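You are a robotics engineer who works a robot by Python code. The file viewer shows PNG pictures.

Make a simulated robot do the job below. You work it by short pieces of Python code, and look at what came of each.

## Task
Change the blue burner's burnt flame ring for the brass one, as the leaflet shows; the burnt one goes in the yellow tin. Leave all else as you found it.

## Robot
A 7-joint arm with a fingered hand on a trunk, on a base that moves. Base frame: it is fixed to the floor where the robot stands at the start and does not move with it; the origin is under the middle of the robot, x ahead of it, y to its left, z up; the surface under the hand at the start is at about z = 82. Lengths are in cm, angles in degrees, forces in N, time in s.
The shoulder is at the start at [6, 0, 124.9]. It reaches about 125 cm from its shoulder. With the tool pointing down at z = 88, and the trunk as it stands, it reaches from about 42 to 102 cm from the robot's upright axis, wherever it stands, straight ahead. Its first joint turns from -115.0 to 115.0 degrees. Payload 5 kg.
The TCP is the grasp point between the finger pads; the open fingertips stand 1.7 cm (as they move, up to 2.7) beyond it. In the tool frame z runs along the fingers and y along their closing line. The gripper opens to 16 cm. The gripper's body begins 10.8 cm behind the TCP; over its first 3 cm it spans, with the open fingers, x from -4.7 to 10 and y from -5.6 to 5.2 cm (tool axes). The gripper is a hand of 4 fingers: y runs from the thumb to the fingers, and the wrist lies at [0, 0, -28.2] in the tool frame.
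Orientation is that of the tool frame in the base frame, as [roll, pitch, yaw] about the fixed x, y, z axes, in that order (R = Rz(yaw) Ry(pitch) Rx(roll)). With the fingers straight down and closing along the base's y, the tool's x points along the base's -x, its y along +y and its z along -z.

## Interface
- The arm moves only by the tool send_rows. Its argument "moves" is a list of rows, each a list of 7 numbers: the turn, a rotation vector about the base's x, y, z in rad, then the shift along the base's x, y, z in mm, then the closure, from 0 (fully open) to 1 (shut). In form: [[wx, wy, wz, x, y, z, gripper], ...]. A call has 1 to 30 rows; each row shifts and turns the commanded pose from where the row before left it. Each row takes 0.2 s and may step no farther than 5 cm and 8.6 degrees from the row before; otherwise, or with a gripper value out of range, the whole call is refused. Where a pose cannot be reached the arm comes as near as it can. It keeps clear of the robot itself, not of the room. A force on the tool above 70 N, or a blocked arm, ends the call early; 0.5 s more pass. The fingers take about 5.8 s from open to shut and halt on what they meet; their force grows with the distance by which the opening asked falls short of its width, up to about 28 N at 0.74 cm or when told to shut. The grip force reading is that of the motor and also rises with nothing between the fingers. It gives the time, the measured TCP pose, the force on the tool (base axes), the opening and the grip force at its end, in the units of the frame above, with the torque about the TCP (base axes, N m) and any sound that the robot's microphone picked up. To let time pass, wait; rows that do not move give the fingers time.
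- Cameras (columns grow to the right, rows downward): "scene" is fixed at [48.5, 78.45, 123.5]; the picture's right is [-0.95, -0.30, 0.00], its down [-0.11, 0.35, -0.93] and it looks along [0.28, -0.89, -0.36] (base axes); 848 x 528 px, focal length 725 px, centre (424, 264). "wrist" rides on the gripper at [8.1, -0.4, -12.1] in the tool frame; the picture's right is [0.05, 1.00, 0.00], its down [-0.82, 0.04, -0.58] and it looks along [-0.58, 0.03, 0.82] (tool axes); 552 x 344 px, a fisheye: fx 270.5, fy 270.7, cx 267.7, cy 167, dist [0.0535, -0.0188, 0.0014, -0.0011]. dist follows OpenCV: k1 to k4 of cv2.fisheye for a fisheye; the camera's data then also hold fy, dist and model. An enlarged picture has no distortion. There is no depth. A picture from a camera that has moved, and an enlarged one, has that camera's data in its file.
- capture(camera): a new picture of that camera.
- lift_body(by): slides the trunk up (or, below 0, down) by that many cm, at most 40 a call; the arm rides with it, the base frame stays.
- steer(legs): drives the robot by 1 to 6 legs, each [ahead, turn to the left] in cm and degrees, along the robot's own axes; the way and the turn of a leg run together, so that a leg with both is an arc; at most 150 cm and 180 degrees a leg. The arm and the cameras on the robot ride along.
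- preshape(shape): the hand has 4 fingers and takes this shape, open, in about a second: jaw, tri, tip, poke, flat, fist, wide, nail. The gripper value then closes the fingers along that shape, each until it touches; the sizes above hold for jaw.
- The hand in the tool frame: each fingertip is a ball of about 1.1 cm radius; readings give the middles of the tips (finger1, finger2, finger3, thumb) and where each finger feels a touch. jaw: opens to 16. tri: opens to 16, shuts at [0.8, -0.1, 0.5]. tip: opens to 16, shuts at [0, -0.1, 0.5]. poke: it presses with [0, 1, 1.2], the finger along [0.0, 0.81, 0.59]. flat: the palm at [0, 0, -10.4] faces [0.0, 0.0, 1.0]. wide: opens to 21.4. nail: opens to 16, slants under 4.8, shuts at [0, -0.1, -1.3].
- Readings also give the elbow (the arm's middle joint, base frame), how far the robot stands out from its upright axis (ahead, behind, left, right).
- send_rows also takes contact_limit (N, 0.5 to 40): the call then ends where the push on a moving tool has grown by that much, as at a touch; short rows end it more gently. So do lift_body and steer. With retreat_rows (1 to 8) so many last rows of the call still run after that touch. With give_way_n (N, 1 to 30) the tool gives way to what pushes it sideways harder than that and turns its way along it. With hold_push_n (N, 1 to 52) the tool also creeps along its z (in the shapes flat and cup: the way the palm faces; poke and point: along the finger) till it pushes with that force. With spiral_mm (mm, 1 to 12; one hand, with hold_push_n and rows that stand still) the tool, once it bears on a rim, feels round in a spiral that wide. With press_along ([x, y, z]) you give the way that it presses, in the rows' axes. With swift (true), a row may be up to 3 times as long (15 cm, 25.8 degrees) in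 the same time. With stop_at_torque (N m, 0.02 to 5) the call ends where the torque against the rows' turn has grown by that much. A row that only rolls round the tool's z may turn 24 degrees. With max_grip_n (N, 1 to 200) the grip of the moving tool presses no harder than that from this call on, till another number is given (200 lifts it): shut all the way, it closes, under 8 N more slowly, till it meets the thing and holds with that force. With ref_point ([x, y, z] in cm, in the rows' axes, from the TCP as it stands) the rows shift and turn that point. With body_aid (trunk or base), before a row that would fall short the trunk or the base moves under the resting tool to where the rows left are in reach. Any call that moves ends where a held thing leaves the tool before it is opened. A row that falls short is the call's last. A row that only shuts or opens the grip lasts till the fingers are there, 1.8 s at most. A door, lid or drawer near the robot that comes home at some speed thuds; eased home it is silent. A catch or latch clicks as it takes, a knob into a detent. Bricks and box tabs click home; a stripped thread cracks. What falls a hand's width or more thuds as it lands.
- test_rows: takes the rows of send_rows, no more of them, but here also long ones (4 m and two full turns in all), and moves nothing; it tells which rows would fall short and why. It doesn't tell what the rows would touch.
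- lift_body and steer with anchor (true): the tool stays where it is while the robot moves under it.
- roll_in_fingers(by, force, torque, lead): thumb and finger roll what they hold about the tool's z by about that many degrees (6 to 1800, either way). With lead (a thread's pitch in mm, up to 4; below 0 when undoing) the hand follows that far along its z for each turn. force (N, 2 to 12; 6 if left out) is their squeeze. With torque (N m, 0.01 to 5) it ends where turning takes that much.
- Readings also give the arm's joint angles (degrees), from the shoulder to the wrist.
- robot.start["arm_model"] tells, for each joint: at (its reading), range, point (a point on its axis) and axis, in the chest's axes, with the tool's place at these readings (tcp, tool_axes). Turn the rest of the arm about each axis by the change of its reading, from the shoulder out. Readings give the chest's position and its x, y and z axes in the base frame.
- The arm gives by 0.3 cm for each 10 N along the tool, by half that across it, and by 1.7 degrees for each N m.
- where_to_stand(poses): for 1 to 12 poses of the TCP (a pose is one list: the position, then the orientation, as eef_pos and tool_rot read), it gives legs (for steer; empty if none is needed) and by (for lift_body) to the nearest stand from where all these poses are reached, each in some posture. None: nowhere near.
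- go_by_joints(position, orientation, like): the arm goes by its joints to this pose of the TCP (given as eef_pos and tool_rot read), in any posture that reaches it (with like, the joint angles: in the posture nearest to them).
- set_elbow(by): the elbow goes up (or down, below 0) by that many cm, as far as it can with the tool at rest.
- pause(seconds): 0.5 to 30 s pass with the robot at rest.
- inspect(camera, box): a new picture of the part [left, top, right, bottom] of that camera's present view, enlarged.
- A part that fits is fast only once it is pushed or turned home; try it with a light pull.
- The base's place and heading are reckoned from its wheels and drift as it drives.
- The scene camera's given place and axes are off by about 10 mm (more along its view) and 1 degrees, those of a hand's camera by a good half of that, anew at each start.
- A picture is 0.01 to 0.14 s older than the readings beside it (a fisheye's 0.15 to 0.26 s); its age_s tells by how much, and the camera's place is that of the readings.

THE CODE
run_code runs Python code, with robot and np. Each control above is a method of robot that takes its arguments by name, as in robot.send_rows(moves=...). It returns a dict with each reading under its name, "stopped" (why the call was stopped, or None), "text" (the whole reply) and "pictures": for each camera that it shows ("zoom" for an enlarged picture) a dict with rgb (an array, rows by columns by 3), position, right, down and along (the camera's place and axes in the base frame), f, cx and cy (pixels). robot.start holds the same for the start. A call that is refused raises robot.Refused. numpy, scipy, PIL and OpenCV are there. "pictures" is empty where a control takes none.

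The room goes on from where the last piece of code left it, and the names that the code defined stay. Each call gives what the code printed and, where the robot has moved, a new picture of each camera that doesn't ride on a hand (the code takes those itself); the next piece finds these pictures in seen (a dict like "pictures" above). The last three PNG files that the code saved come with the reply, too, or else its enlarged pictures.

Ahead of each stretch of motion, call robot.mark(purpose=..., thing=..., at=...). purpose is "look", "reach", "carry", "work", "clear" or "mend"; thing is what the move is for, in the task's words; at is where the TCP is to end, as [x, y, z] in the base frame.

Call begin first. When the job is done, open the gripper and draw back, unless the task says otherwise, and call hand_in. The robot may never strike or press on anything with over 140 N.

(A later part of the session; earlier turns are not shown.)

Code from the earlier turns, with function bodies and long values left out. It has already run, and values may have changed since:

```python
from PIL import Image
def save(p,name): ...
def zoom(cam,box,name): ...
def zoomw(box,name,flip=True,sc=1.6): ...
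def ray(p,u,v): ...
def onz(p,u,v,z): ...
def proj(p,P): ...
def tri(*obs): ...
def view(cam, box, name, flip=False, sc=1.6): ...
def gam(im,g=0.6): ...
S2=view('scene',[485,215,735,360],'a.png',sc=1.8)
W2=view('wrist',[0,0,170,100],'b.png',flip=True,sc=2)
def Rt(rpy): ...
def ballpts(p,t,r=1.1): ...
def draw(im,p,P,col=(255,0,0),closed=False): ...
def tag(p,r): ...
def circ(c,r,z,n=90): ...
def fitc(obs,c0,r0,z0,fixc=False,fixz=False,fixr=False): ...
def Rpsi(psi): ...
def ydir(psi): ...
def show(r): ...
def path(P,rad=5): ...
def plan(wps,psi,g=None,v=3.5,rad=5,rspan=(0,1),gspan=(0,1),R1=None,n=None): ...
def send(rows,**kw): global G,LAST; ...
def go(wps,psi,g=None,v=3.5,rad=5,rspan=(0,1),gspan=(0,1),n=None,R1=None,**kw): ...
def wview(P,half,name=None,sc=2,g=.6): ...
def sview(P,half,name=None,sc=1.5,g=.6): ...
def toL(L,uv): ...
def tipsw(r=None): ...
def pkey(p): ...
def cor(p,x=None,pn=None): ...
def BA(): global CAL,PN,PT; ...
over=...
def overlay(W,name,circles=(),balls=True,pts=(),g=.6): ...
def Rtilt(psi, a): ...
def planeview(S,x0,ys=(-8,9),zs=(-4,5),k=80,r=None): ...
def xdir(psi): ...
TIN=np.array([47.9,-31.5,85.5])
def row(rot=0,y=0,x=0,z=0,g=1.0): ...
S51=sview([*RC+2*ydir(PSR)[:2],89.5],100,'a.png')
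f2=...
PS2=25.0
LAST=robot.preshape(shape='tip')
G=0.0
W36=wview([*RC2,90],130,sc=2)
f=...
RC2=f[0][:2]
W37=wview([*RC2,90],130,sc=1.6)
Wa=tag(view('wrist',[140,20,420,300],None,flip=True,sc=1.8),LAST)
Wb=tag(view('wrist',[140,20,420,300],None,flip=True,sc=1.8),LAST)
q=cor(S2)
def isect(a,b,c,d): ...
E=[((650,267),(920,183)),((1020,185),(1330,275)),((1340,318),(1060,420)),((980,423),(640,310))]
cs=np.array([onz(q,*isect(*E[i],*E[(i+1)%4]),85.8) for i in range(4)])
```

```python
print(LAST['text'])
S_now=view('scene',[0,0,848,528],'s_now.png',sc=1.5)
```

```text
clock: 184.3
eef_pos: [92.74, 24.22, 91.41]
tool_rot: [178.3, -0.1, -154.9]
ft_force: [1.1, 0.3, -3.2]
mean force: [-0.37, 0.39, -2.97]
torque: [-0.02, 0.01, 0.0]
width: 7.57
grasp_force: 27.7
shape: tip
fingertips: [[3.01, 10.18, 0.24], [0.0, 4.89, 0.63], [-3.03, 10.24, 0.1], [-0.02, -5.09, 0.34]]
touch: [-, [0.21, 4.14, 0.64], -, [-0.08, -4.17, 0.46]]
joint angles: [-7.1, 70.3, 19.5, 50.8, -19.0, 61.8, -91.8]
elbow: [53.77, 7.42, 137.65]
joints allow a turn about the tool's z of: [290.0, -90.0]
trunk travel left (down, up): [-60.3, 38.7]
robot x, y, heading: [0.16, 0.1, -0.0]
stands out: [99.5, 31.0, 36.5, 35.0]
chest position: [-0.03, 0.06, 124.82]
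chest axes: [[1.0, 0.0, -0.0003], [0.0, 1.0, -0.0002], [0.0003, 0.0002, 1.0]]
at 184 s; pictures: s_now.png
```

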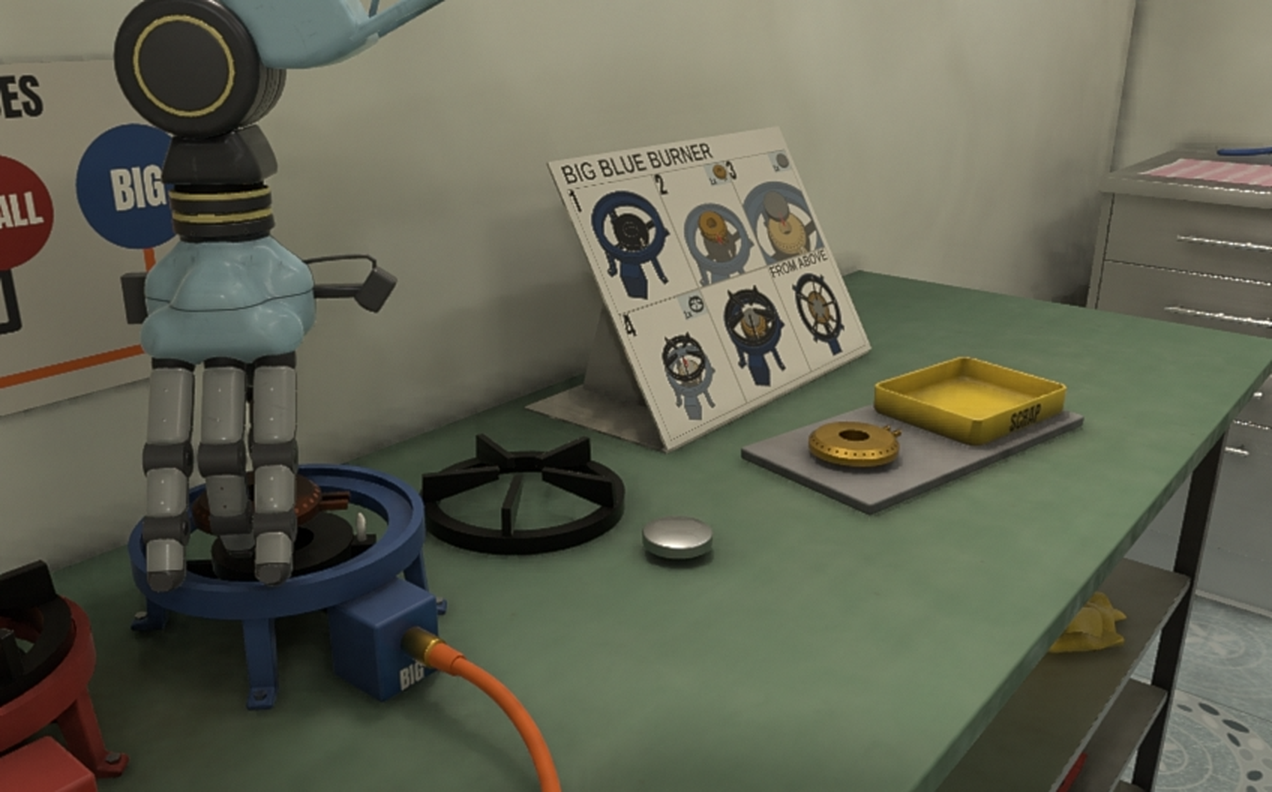

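```python
Wh0=wview(LAST['eef_pos'],130,'wh0.png',sc=2)
PT_=5.0
TC=np.array([47.86,-31.33,0])+1.0*ydir(PT_)-0.5*xdir(PT_)
print(TC,xdir(PT_))
robot.mark(purpose='carry',thing='burnt flame ring',at=[float(TC[0]),float(TC[1]),84.9])
wps=[[92.7,24.2,96.0],[66,-2,95.5],[TC[0],TC[1],93.5],[TC[0],TC[1],89.3]]
rows=plan(wps,PT_,R1=Rtilt(PT_,1.5),rad=3,rspan=(0.1,0.9),n=30)
print(np.round(np.cumsum(np.array(rows)[:,3:6],0)/10+LAST['eef_pos'],1)[:8].tolist(), max(np.linalg.norm(np.array(rows)[:,3:6],axis=1)))
print(robot.test_rows(moves=rows)['text'])
```

```text
[ 48.27 -30.29   0.  ] [-1.   -0.09 -0.  ]
[[92.7, 24.2, 92.0], [92.7, 24.2, 93.5], [91.9, 23.4, 95.6], [89.9, 21.5, 95.9], [87.9, 19.5, 95.9], [85.8, 17.5, 95.9], [83.8, 15.5, 95.8], [81.8, 13.5, 95.8]] 28.51696776161362
every row is in reach
fingertips at the last pose, as now bent (base frame): [[44.4, -20.5, 89.3], [47.9, -25.5, 88.8], [50.4, -19.8, 89.4], [48.8, -35.4, 88.8]]
at 184 s; pictures: scene, wh0.png
```

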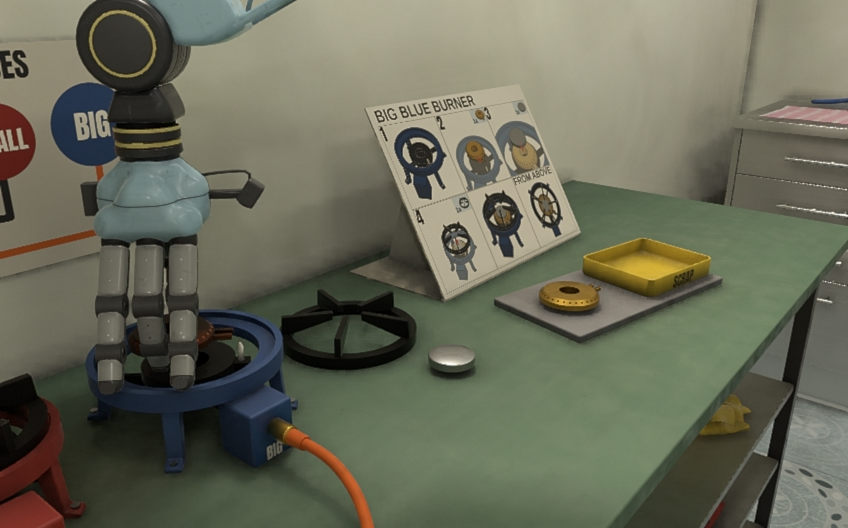

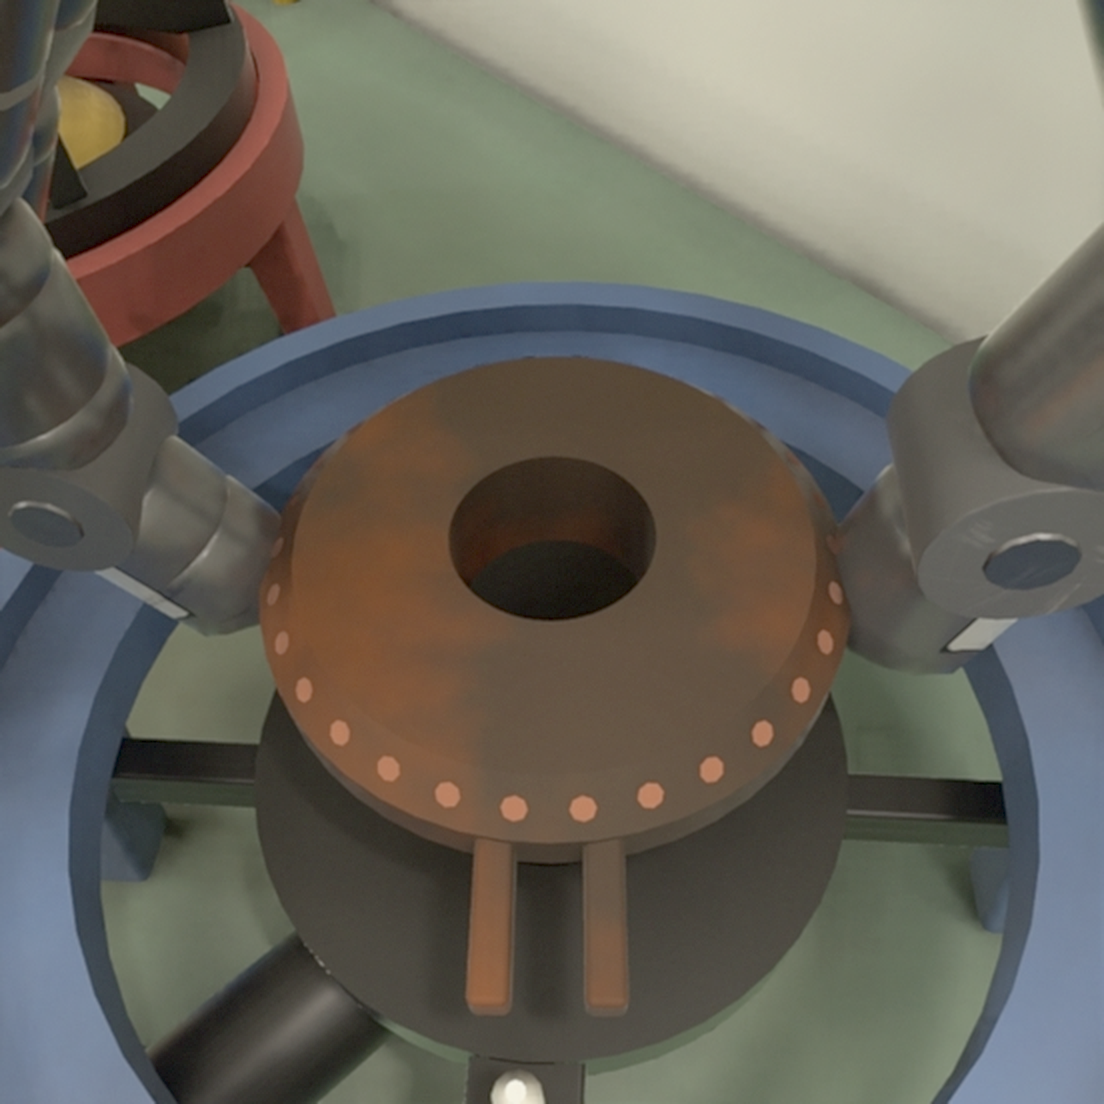

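```python
def ontoolx(W,u,v,x):
    o,d=ray(cor(W),u,v);R=W['tR'];o=R.T@(o-W['tp']);d=R.T@d
    return o+d*(x-o[0])/d[0]
for nm,uv,x in [('f axis',(45,522),1.15),('f knuckle inner',(132,545),1.15),('f knuckle low',(70,572),1.15),('f nail a',(100,572),.7),('f nail b',(178,618),.7),('f tip',(215,634),.5),('t axis',(1032,560),1.35),('t inner',(918,572),1.35),('t low',(1000,618),1.35),('t nail',(960,650),.8),('t tip',(930,672),.6)]:
    print(nm,np.round(ontoolx(Wh0,*uv,x),2))
print(TIN)
```

```text
f axis [ 1.15  5.98 -1.81]
f knuckle inner [ 1.15  5.05 -1.42]
f knuckle low [ 1.15  6.08 -0.78]
f nail a [ 0.7   6.07 -0.16]
f nail b [0.7  5.32 0.91]
f tip [0.5  5.03 1.64]
t axis [ 1.35 -5.48 -2.14]
t inner [ 1.35 -4.32 -1.83]
t low [ 1.35 -5.57 -0.97]
t nail [ 0.8  -5.74  0.65]
t tip [ 0.6  -5.67  1.61]
[ 47.9 -31.5  85.5]
at 184 s; pictures: none, as the robot has not moved
```

```python
TC=np.array([47.86,-31.33,0])+0.7*ydir(PT_)-0.4*xdir(PT_)
robot.mark(purpose='carry',thing='burnt flame ring',at=[float(TC[0]),float(TC[1]),84.9])
go([[92.7,24.2,96.0],[66,-2,95.5],[TC[0],TC[1],93.5],[TC[0],TC[1],88.8]],PT_,R1=Rtilt(PT_,1.5),rad=3,rspan=(0.1,0.9),n=30)
Wt=wview(np.array(LAST['eef_pos'])-[0,0,3],172,None,sc=2)
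TINC=[[48.89,-41.58,85.8],[37.98,-34.37,85.8],[46.85,-21.2,85.8],[57.75,-28.18,85.8]]
overlay(Wt,'wt.png',pts=np.array(TINC))
St=sview([50,-27,87],130,'st.png')
```

```text
stopped : None | clock : 190.8 | eef_pos : [48.3, -30.7, 88.79] | tool_rot : [179.0, -0.1, -174.7] | ft_force : [-0.8, 0.0, -3.0] | torque : [-0.01, 0.03, -0.02] | width : 7.56 | grasp_force : 27.5 | shape : tip | fingertips : [[3.01, 10.18, 0.24], [0.0, 4.89, 0.63], [-3.03, 10.24, 0.1], [-0.02, -5.09, 0.34]] | touch : [None, [0.26, 4.22, 0.61], None, [-0.18, -4.12, 0.39]] | joint angles : [47.0, 41.2, 12.3, 123.4, -23.8, 18.3, -110.1] | joints allow a turn about the tool's z of : [360.0, -100.0] | robot x, y, heading : [0.16, 0.1, -0.0] | chest position : [-0.05, 0.03, 124.86] |
at 191 s; pictures: scene, wt.png, st.png
```

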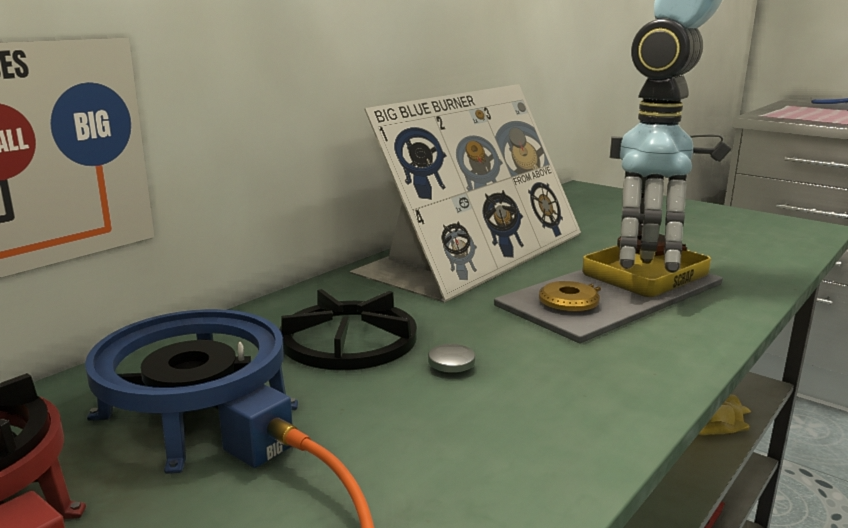

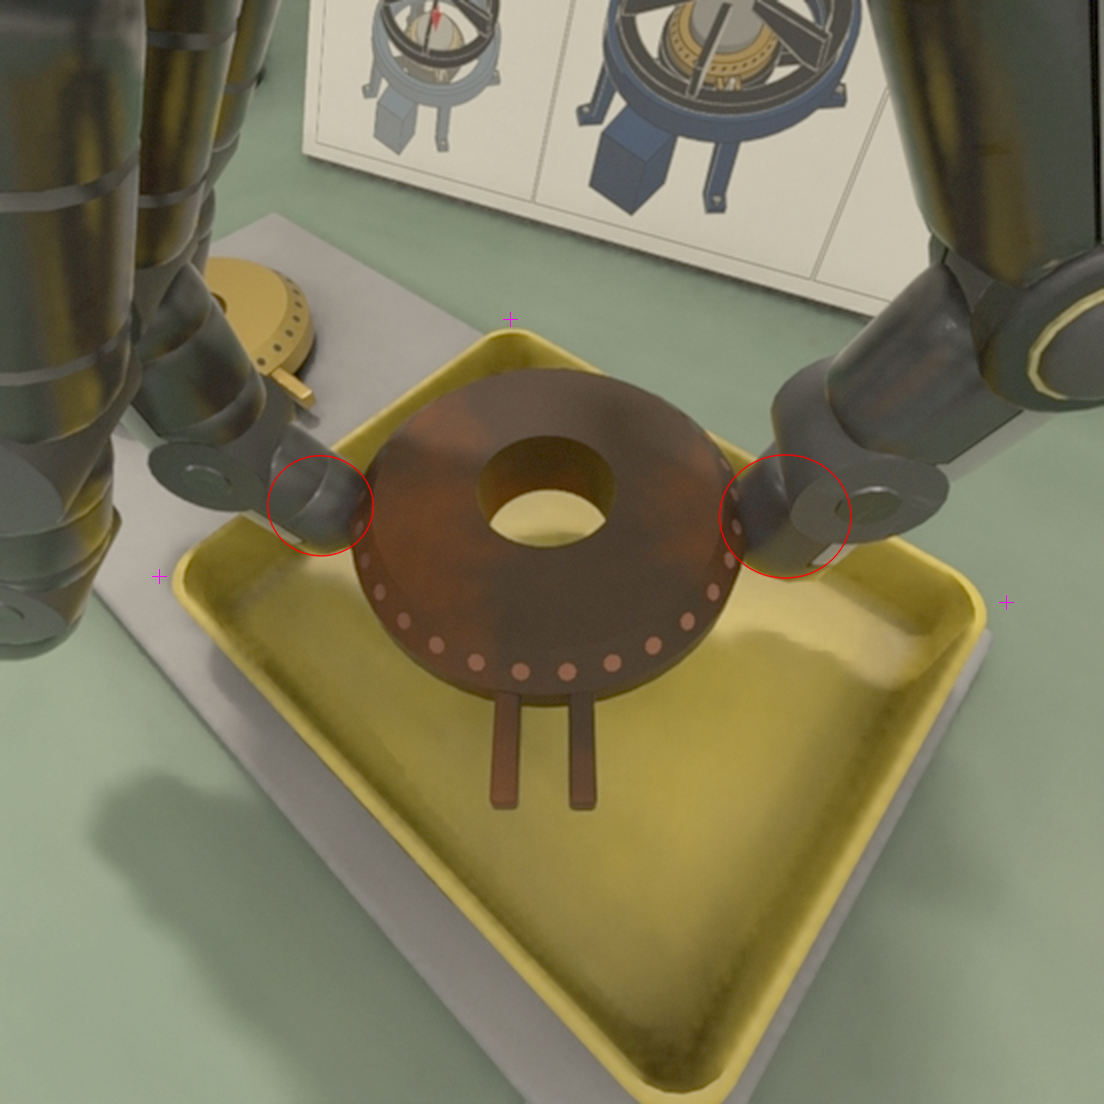

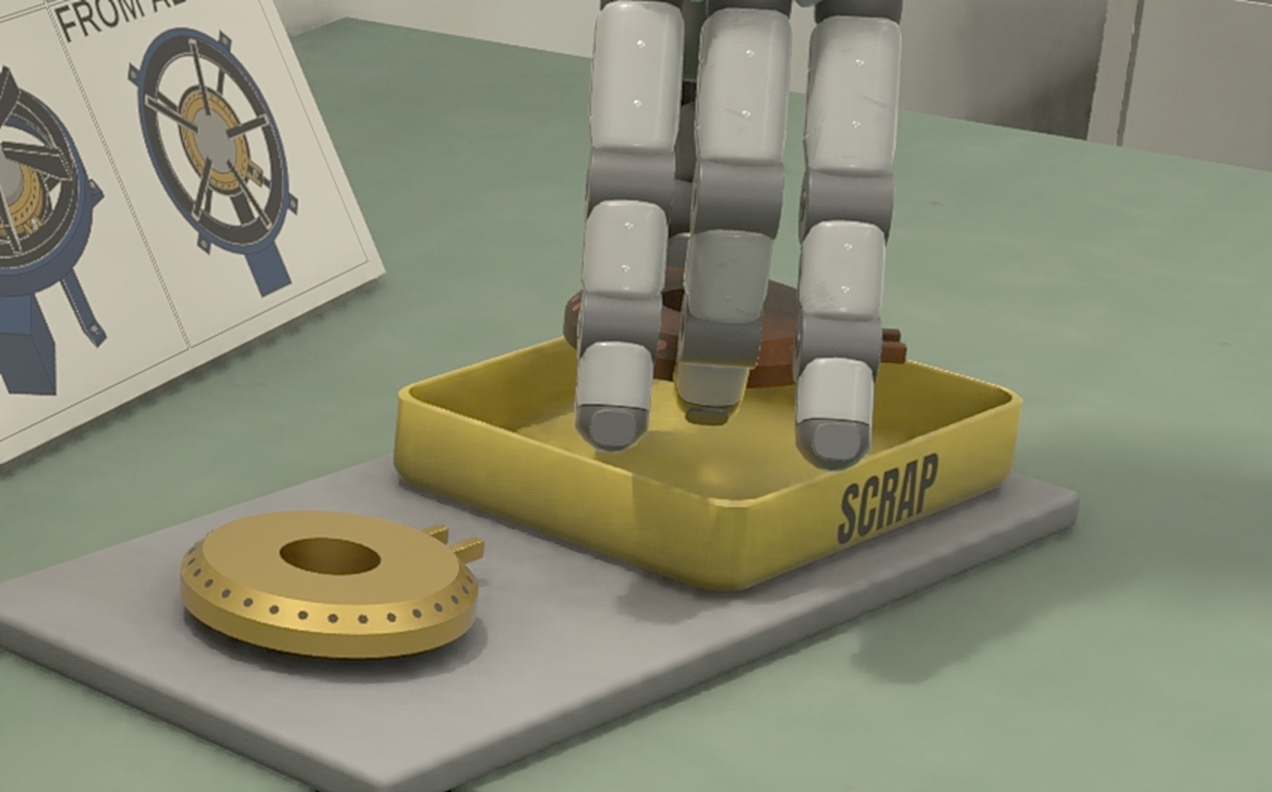

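```python
Sb=view('scene',[130,315,265,399],'sb.png',sc=1.8)
Image.fromarray(gam(Sb['rgb'],.5)).save('sb.png')
send([[0,0,0,0,0,-5,1.0]]*6+[[0,0,0,0,0,-4,1.0],[0,0,0,0,0,-3,1.0]]+[[0,0,0,0,0,-1.5,1.0]]*5,contact_limit=4)
print(LAST['text'][:300])
Wt2=wview(np.array(LAST['eef_pos']),172,'wt.png',sc=2)
St=sview([50,-27,87],130,'st.png')
```

```text
stopped : stopped in row 9: the force on the tool changed by as much as was asked; the commanded pose now lies on the row's line, as far along as the tool got | clock : 193.0 | eef_pos : [48.36, -30.72, 85.49] | tool_rot : [178.9, 0.4, -174.8] | ft_force : [-0.9, -0.4, -1.7] | torque : [-0.1, 0.0, -0.04] | width : 7.61 | grasp_force : 28.0 | shape : tip | fingertips : [[3.01, 10.18, 0.24], [0.0, 4.89, 0.63], [-3.03, 10.24, 0.1], [0.1, -5.0, 0.44]] | touch : [None, [0.12, 4.34, 0.61], None, [-0.11, -4.25, 0.43]] | joint angles : [45.4, 44.9, 10.2, 122.7, -25.1, 14.5, -108.9] | joints allow a turn about the tool's z of : [360.0, -100.0] | robot x, y, heading : [0.16, 0.1, -0.0] | chest position : [-0.05, 0.02, 124.85] | stopped in row 9 : the force on the tool changed by as much as was asked; the commanded pose now lies on the row's line, as far along as the tool got | 
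clock: 193.0
eef_pos: [48.36, -30.72, 85.49]
tool_rot: [178.9, 0.4, -174.8]
ft_force: [-0.9, -0.4, -1.7]
torque: [-0.1, 0.0, -0.04]
width: 7.61
grasp_force: 28.0
shape: tip
fingertips: [[3.01, 10.18, 0.24], [0.0, 4.89, 0.63], [-3.03, 10.24, 0.1], [0.1, -5.0, 0.44]]
touch: [-, [0.12, 4.34, 0.61], -,
at 193 s; pictures: scene, sb.png, wt.png, st.png
```

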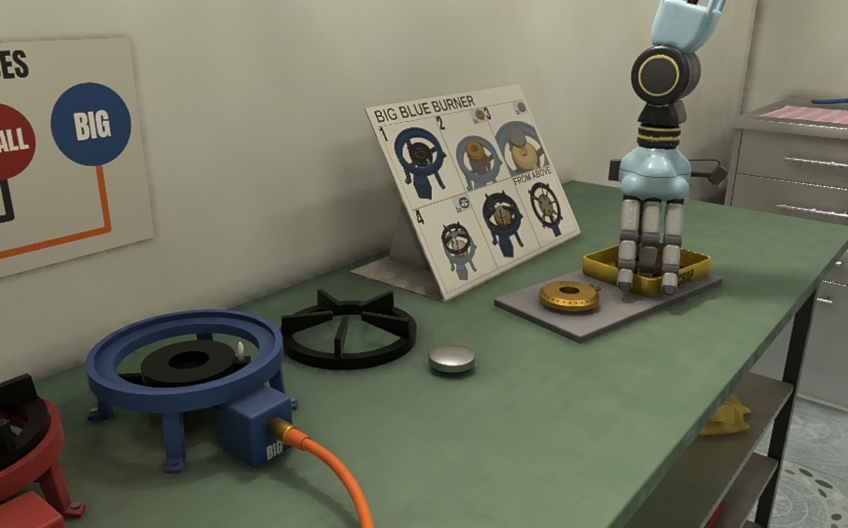

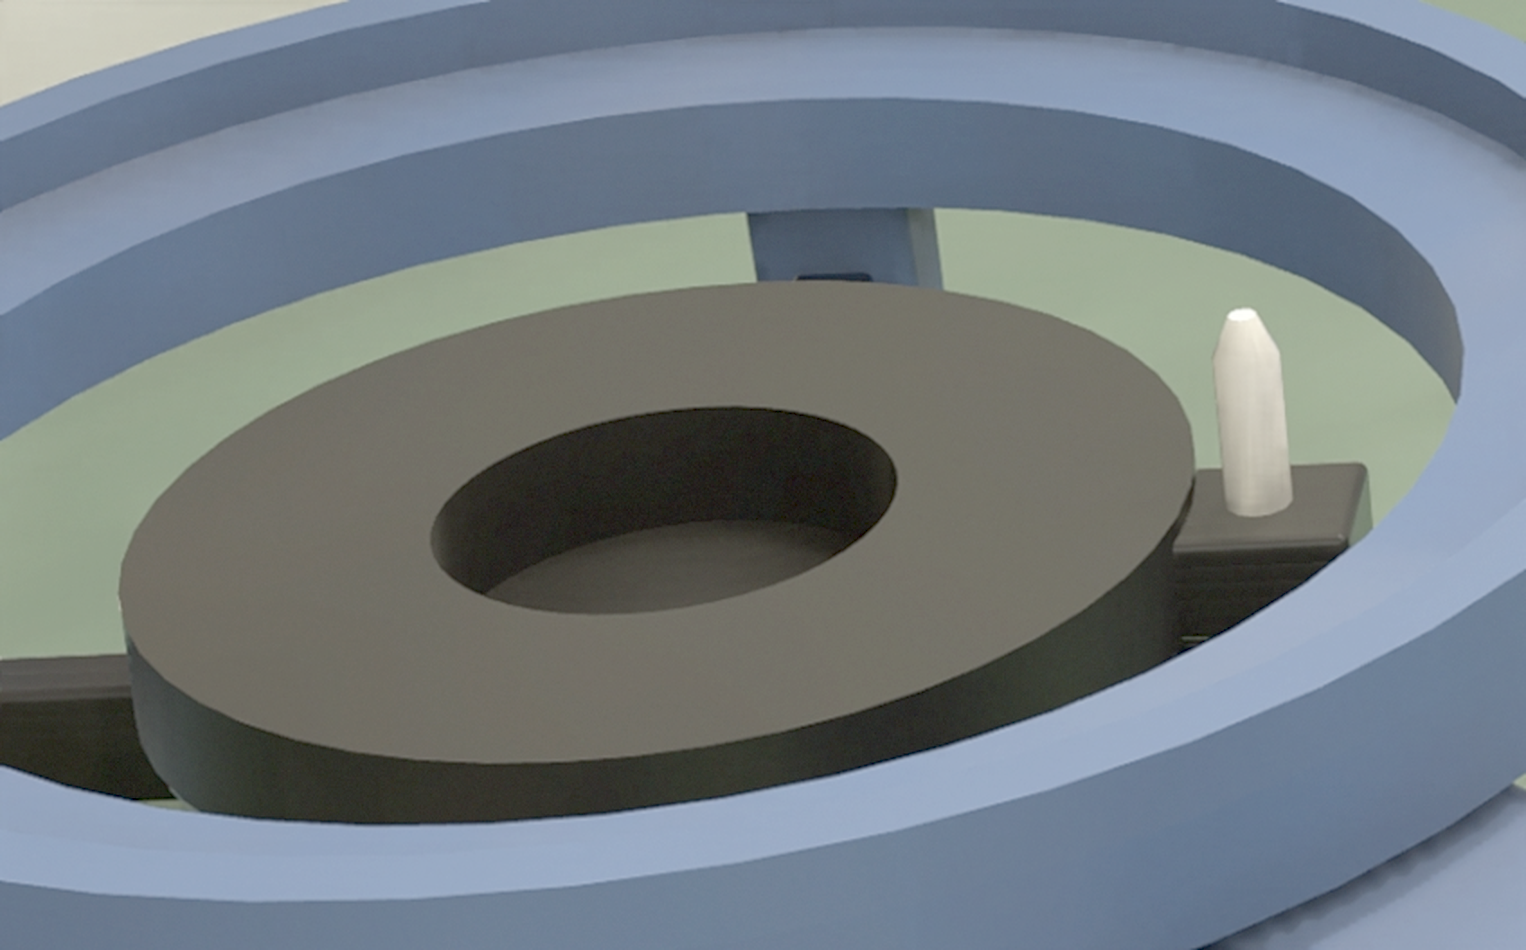

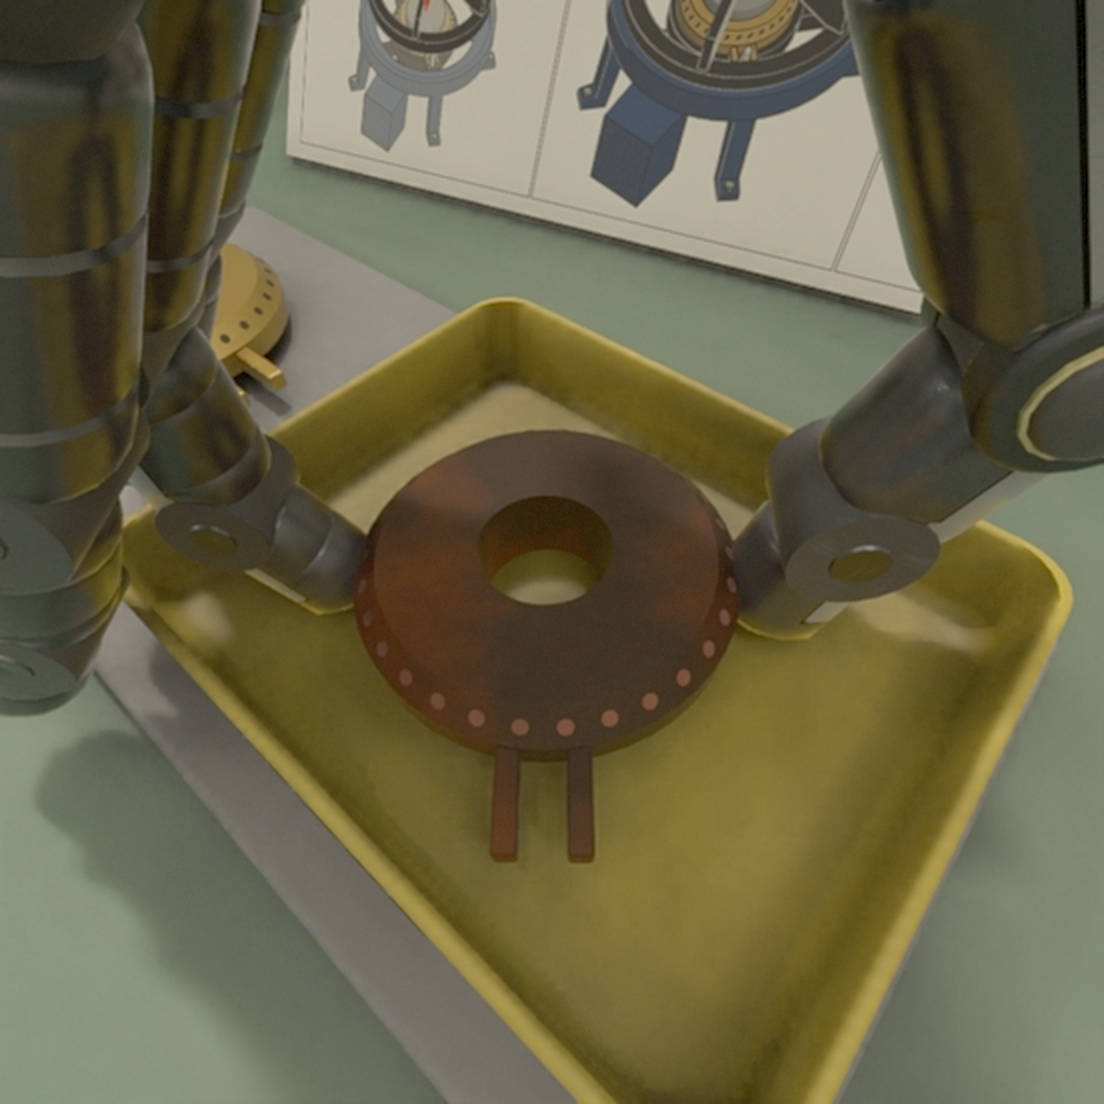

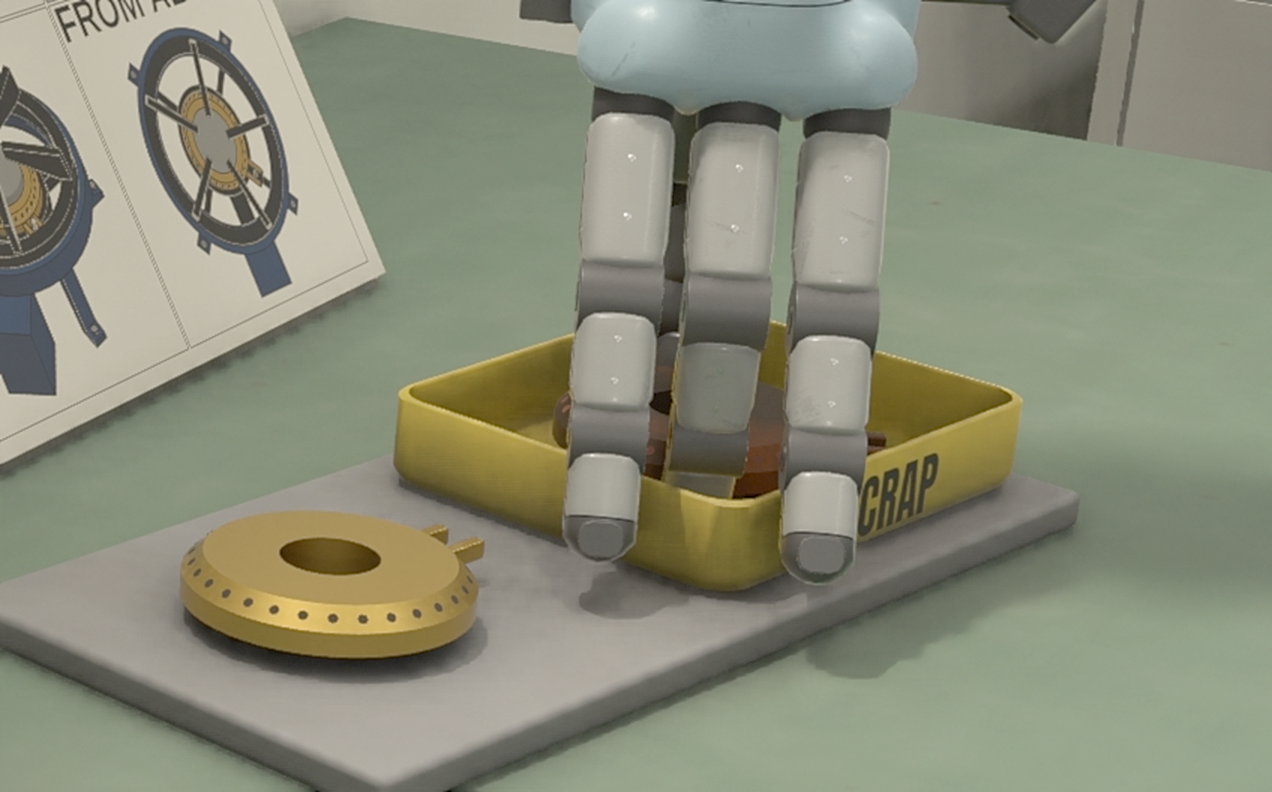

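```python
print('rim corner',tri([(cor(Wt),513,331),(cor(Wt2),503,300)]) if False else '')
c=onz(cor(Wt2),503,304,85.85);print(c)
for z in (82.9,83.3,83.7): print(z,onz(cor(Wt2),505,378,z))
print('wall rim',onz(cor(Wt2),700,388,85.85),onz(cor(Wt2),380,373,85.85))
for z in (82.9,83.3,83.7): print(z,onz(cor(Wt2),740,497,z),onz(cor(Wt2),380,465,z))
print(tipsw())
W=wview(tipsw()[3],70,'a.png',sc=2,g=.7)
W=wview(tipsw()[1],70,'b.png',sc=2,g=.7)
```

```text
rim corner 
[ 57.31 -28.2   85.85]
82.9 [ 57.73 -28.    82.9 ]
83.3 [ 57.21 -28.12  83.3 ]
83.7 [ 56.69 -28.24  83.7 ]
wall rim [ 54.12 -33.94  85.85] [ 53.71 -25.51  85.85]
82.9 [ 53.26 -35.59  82.9 ] [ 53.19 -25.    82.9 ]
83.3 [ 52.87 -35.49  83.3 ] [ 52.81 -25.21  83.3 ]
83.7 [ 52.48 -35.39  83.7 ] [ 52.42 -25.41  83.7 ]
[[ 44.44 -20.85  85.42]
 [ 47.92 -25.84  84.95]
 [ 50.45 -20.25  85.61]
 [ 48.72 -35.7   84.95]]
at 193 s; pictures: a.png, b.png
```

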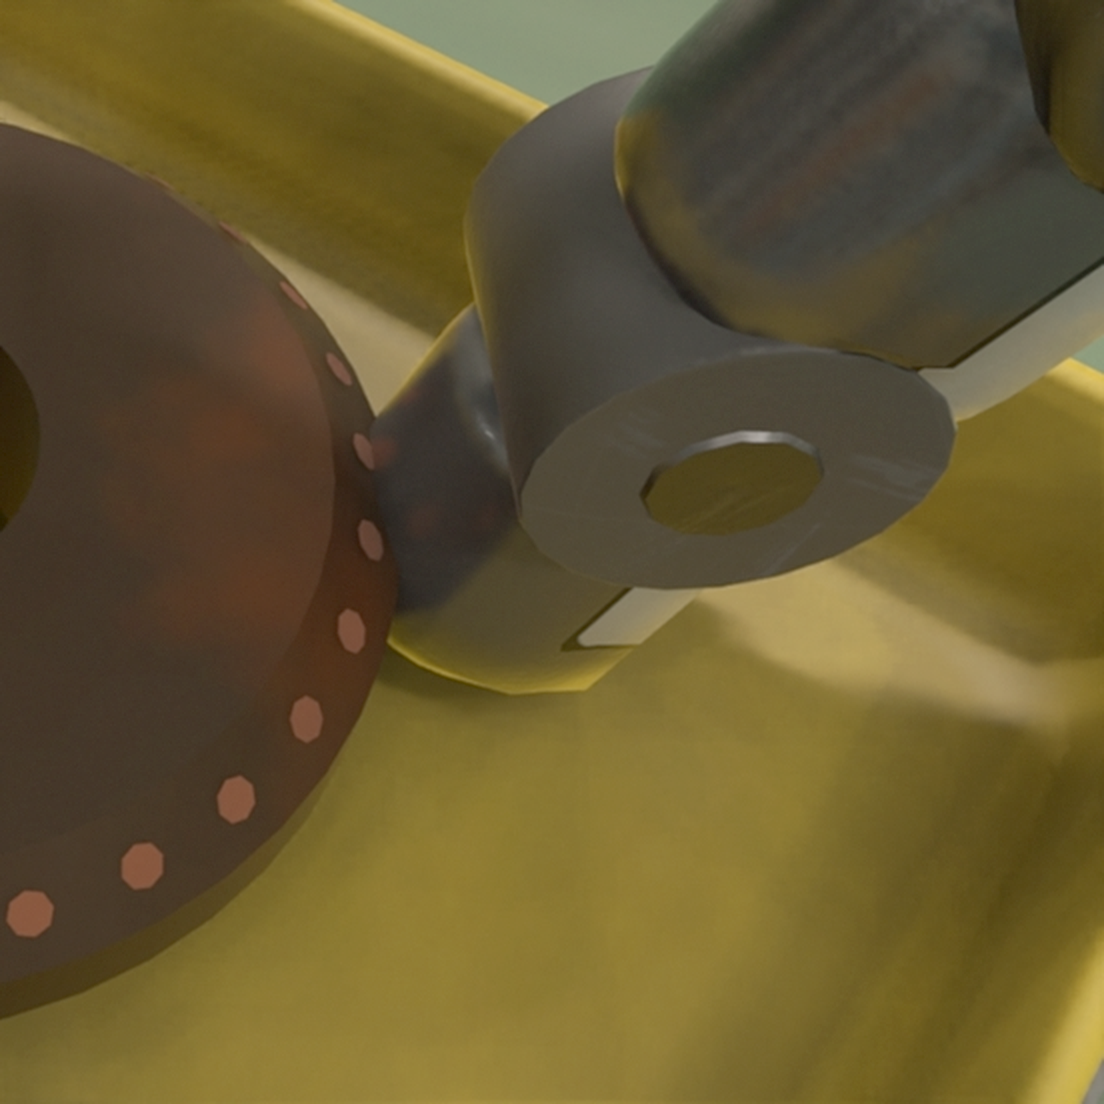

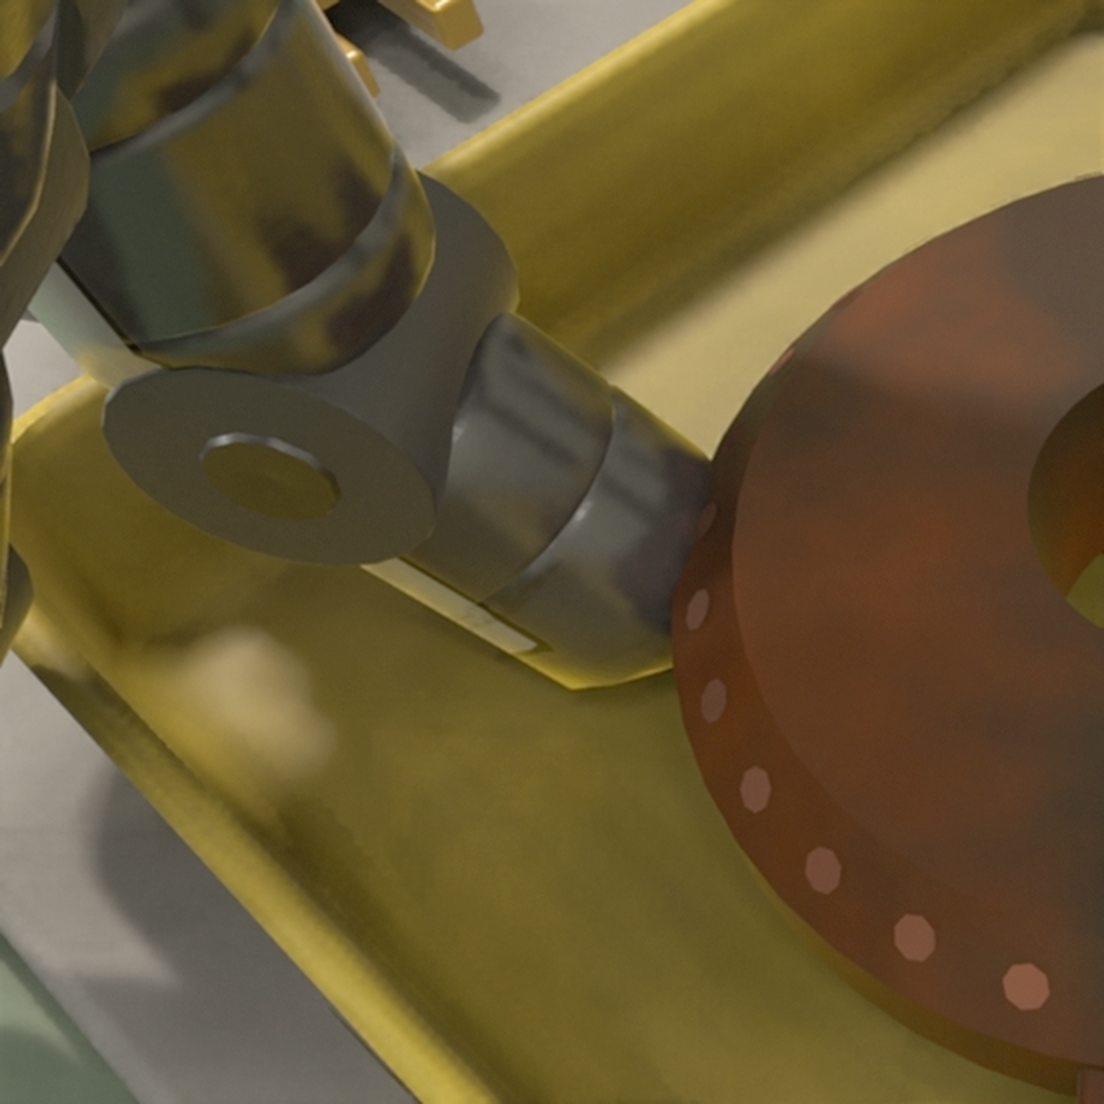

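```python
LAST=robot.pause(seconds=0.6);show(LAST)
```

```text
stopped : None | clock : 193.6 | eef_pos : [48.36, -30.72, 85.5] | tool_rot : [178.9, 0.5, -174.8] | ft_force : [-0.8, 0.9, -1.6] | mean force : [-0.27, -0.27, -1.87] | torque : [-0.09, -0.01, -0.01] | width : 7.61 | grasp_force : 27.5 | shape : tip | fingertips : [[3.01, 10.18, 0.24], [0.0, 4.89, 0.63], [-3.03, 10.24, 0.1], [0.1, -5.0, 0.44]] | touch : [None, [0.16, 4.31, 0.66], None, [-0.07, -4.18, 0.39]] | joint angles : [45.5, 44.9, 10.3, 122.7, -25.1, 14.6, -109.0] | robot x, y, heading : [0.16, 0.1, -0.0] | chest position : [-0.03, 0.01, 124.86] |
at 194 s; pictures: scene
```

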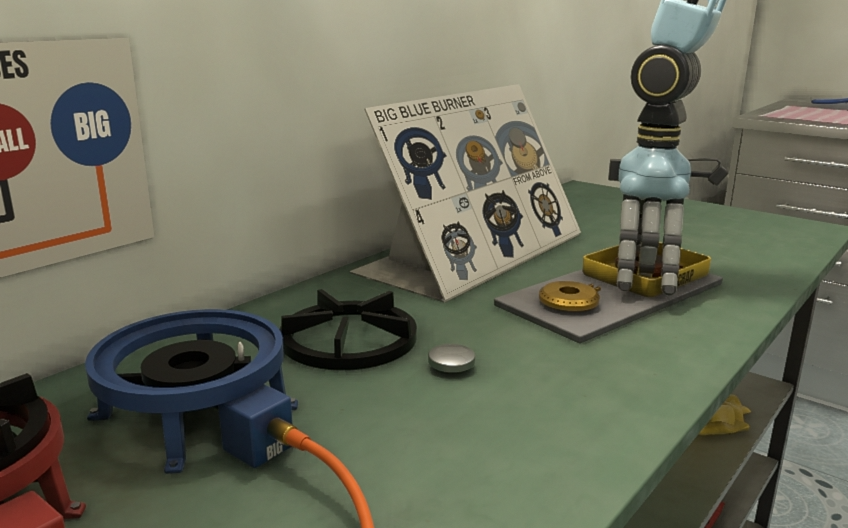

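```python
robot.mark(purpose='clear',thing='burnt flame ring',at=[48.4,-30.7,85.6])
send([[0,0,0,0,0,0,0.41]])
Wt3=wview(np.array(LAST['eef_pos']),172,'wt.png',sc=1.5)
BR=np.array([57.65,-16.34,84.85]);PB=56.5
if LAST['width']>8.9:
    robot.mark(purpose='reach',thing='brass flame ring',at=[57.65,-16.34,84.8])
    p=LAST['eef_pos']
    rows=plan([[p[0],p[1],91.0],[BR[0],BR[1],91.0],[BR[0],BR[1],87.8]],PB,g=0.39,R1=Rtilt(PB,0.7),rad=2.5,rspan=(0.15,0.9),gspan=(0.3,0.8),v=2.5)
    t=robot.test_rows(moves=rows)['text'];print(t)
    if 'every row' in t:
        send(rows)
        Wb1=wview(BR,130,None,sc=2)
        overlay(Wb1,'wb1.png',circles=[(BR,3.6,84.85),(BR,1.42,84.85)],balls=False)
        Sb1=sview([54,-22,85],110,'sb1.png')
```

```text
stopped : None | clock : 195.3 | eef_pos : [48.37, -30.74, 85.41] | tool_rot : [178.8, 0.5, -174.8] | ft_force : [0.9, -0.4, -0.1] | mean force : [-0.07, 0.1, -0.25] | torque : [-0.01, 0.0, 0.01] | width : 9.56 | grasp_force : 0.0 | shape : tip | fingertips : [[2.94, 12.39, -1.42], [0.04, 5.84, 0.59], [-2.92, 12.27, -1.31], [-0.03, -6.1, 0.39]] | joint angles : [45.5, 45.0, 10.4, 122.7, -25.0, 14.6, -109.0] | joints allow a turn about the tool's z of : [360.0, -100.0] | robot x, y, heading : [0.16, 0.1, -0.0] | chest position : [-0.04, 0.02, 124.87] | 
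every row is in reach
fingertips at the last pose, as now bent (base frame): [[45.6, -11.9, 89.4], [52.8, -13.1, 87.3], [49.0, -7.0, 89.3], [62.7, -19.7, 87.4]]
stopped : None | clock : 199.0 | eef_pos : [57.62, -16.45, 87.87] | tool_rot : [179.0, -0.4, -123.7] | ft_force : [1.0, -0.1, 0.7] | torque : [-0.01, 0.02, 0.0] | width : 9.64 | grasp_force : 0.2 | shape : tip | fingertips : [[3.01, 12.42, -1.51], [0.01, 5.86, 0.58], [-3.01, 12.52, -1.53], [-0.03, -6.1, 0.39]] | joint angles : [35.7, 44.9, 21.5, 120.4, -41.3, 23.3, -127.1] | joints allow a turn about the tool's z of : [360.0, -70.0] | robot x, y, heading : [0.16, 0.1, -0.0] | chest position : [-0.06, 0.02, 124.87] |
at 199 s; pictures: scene, wt.png, wb1.png, sb1.png
```

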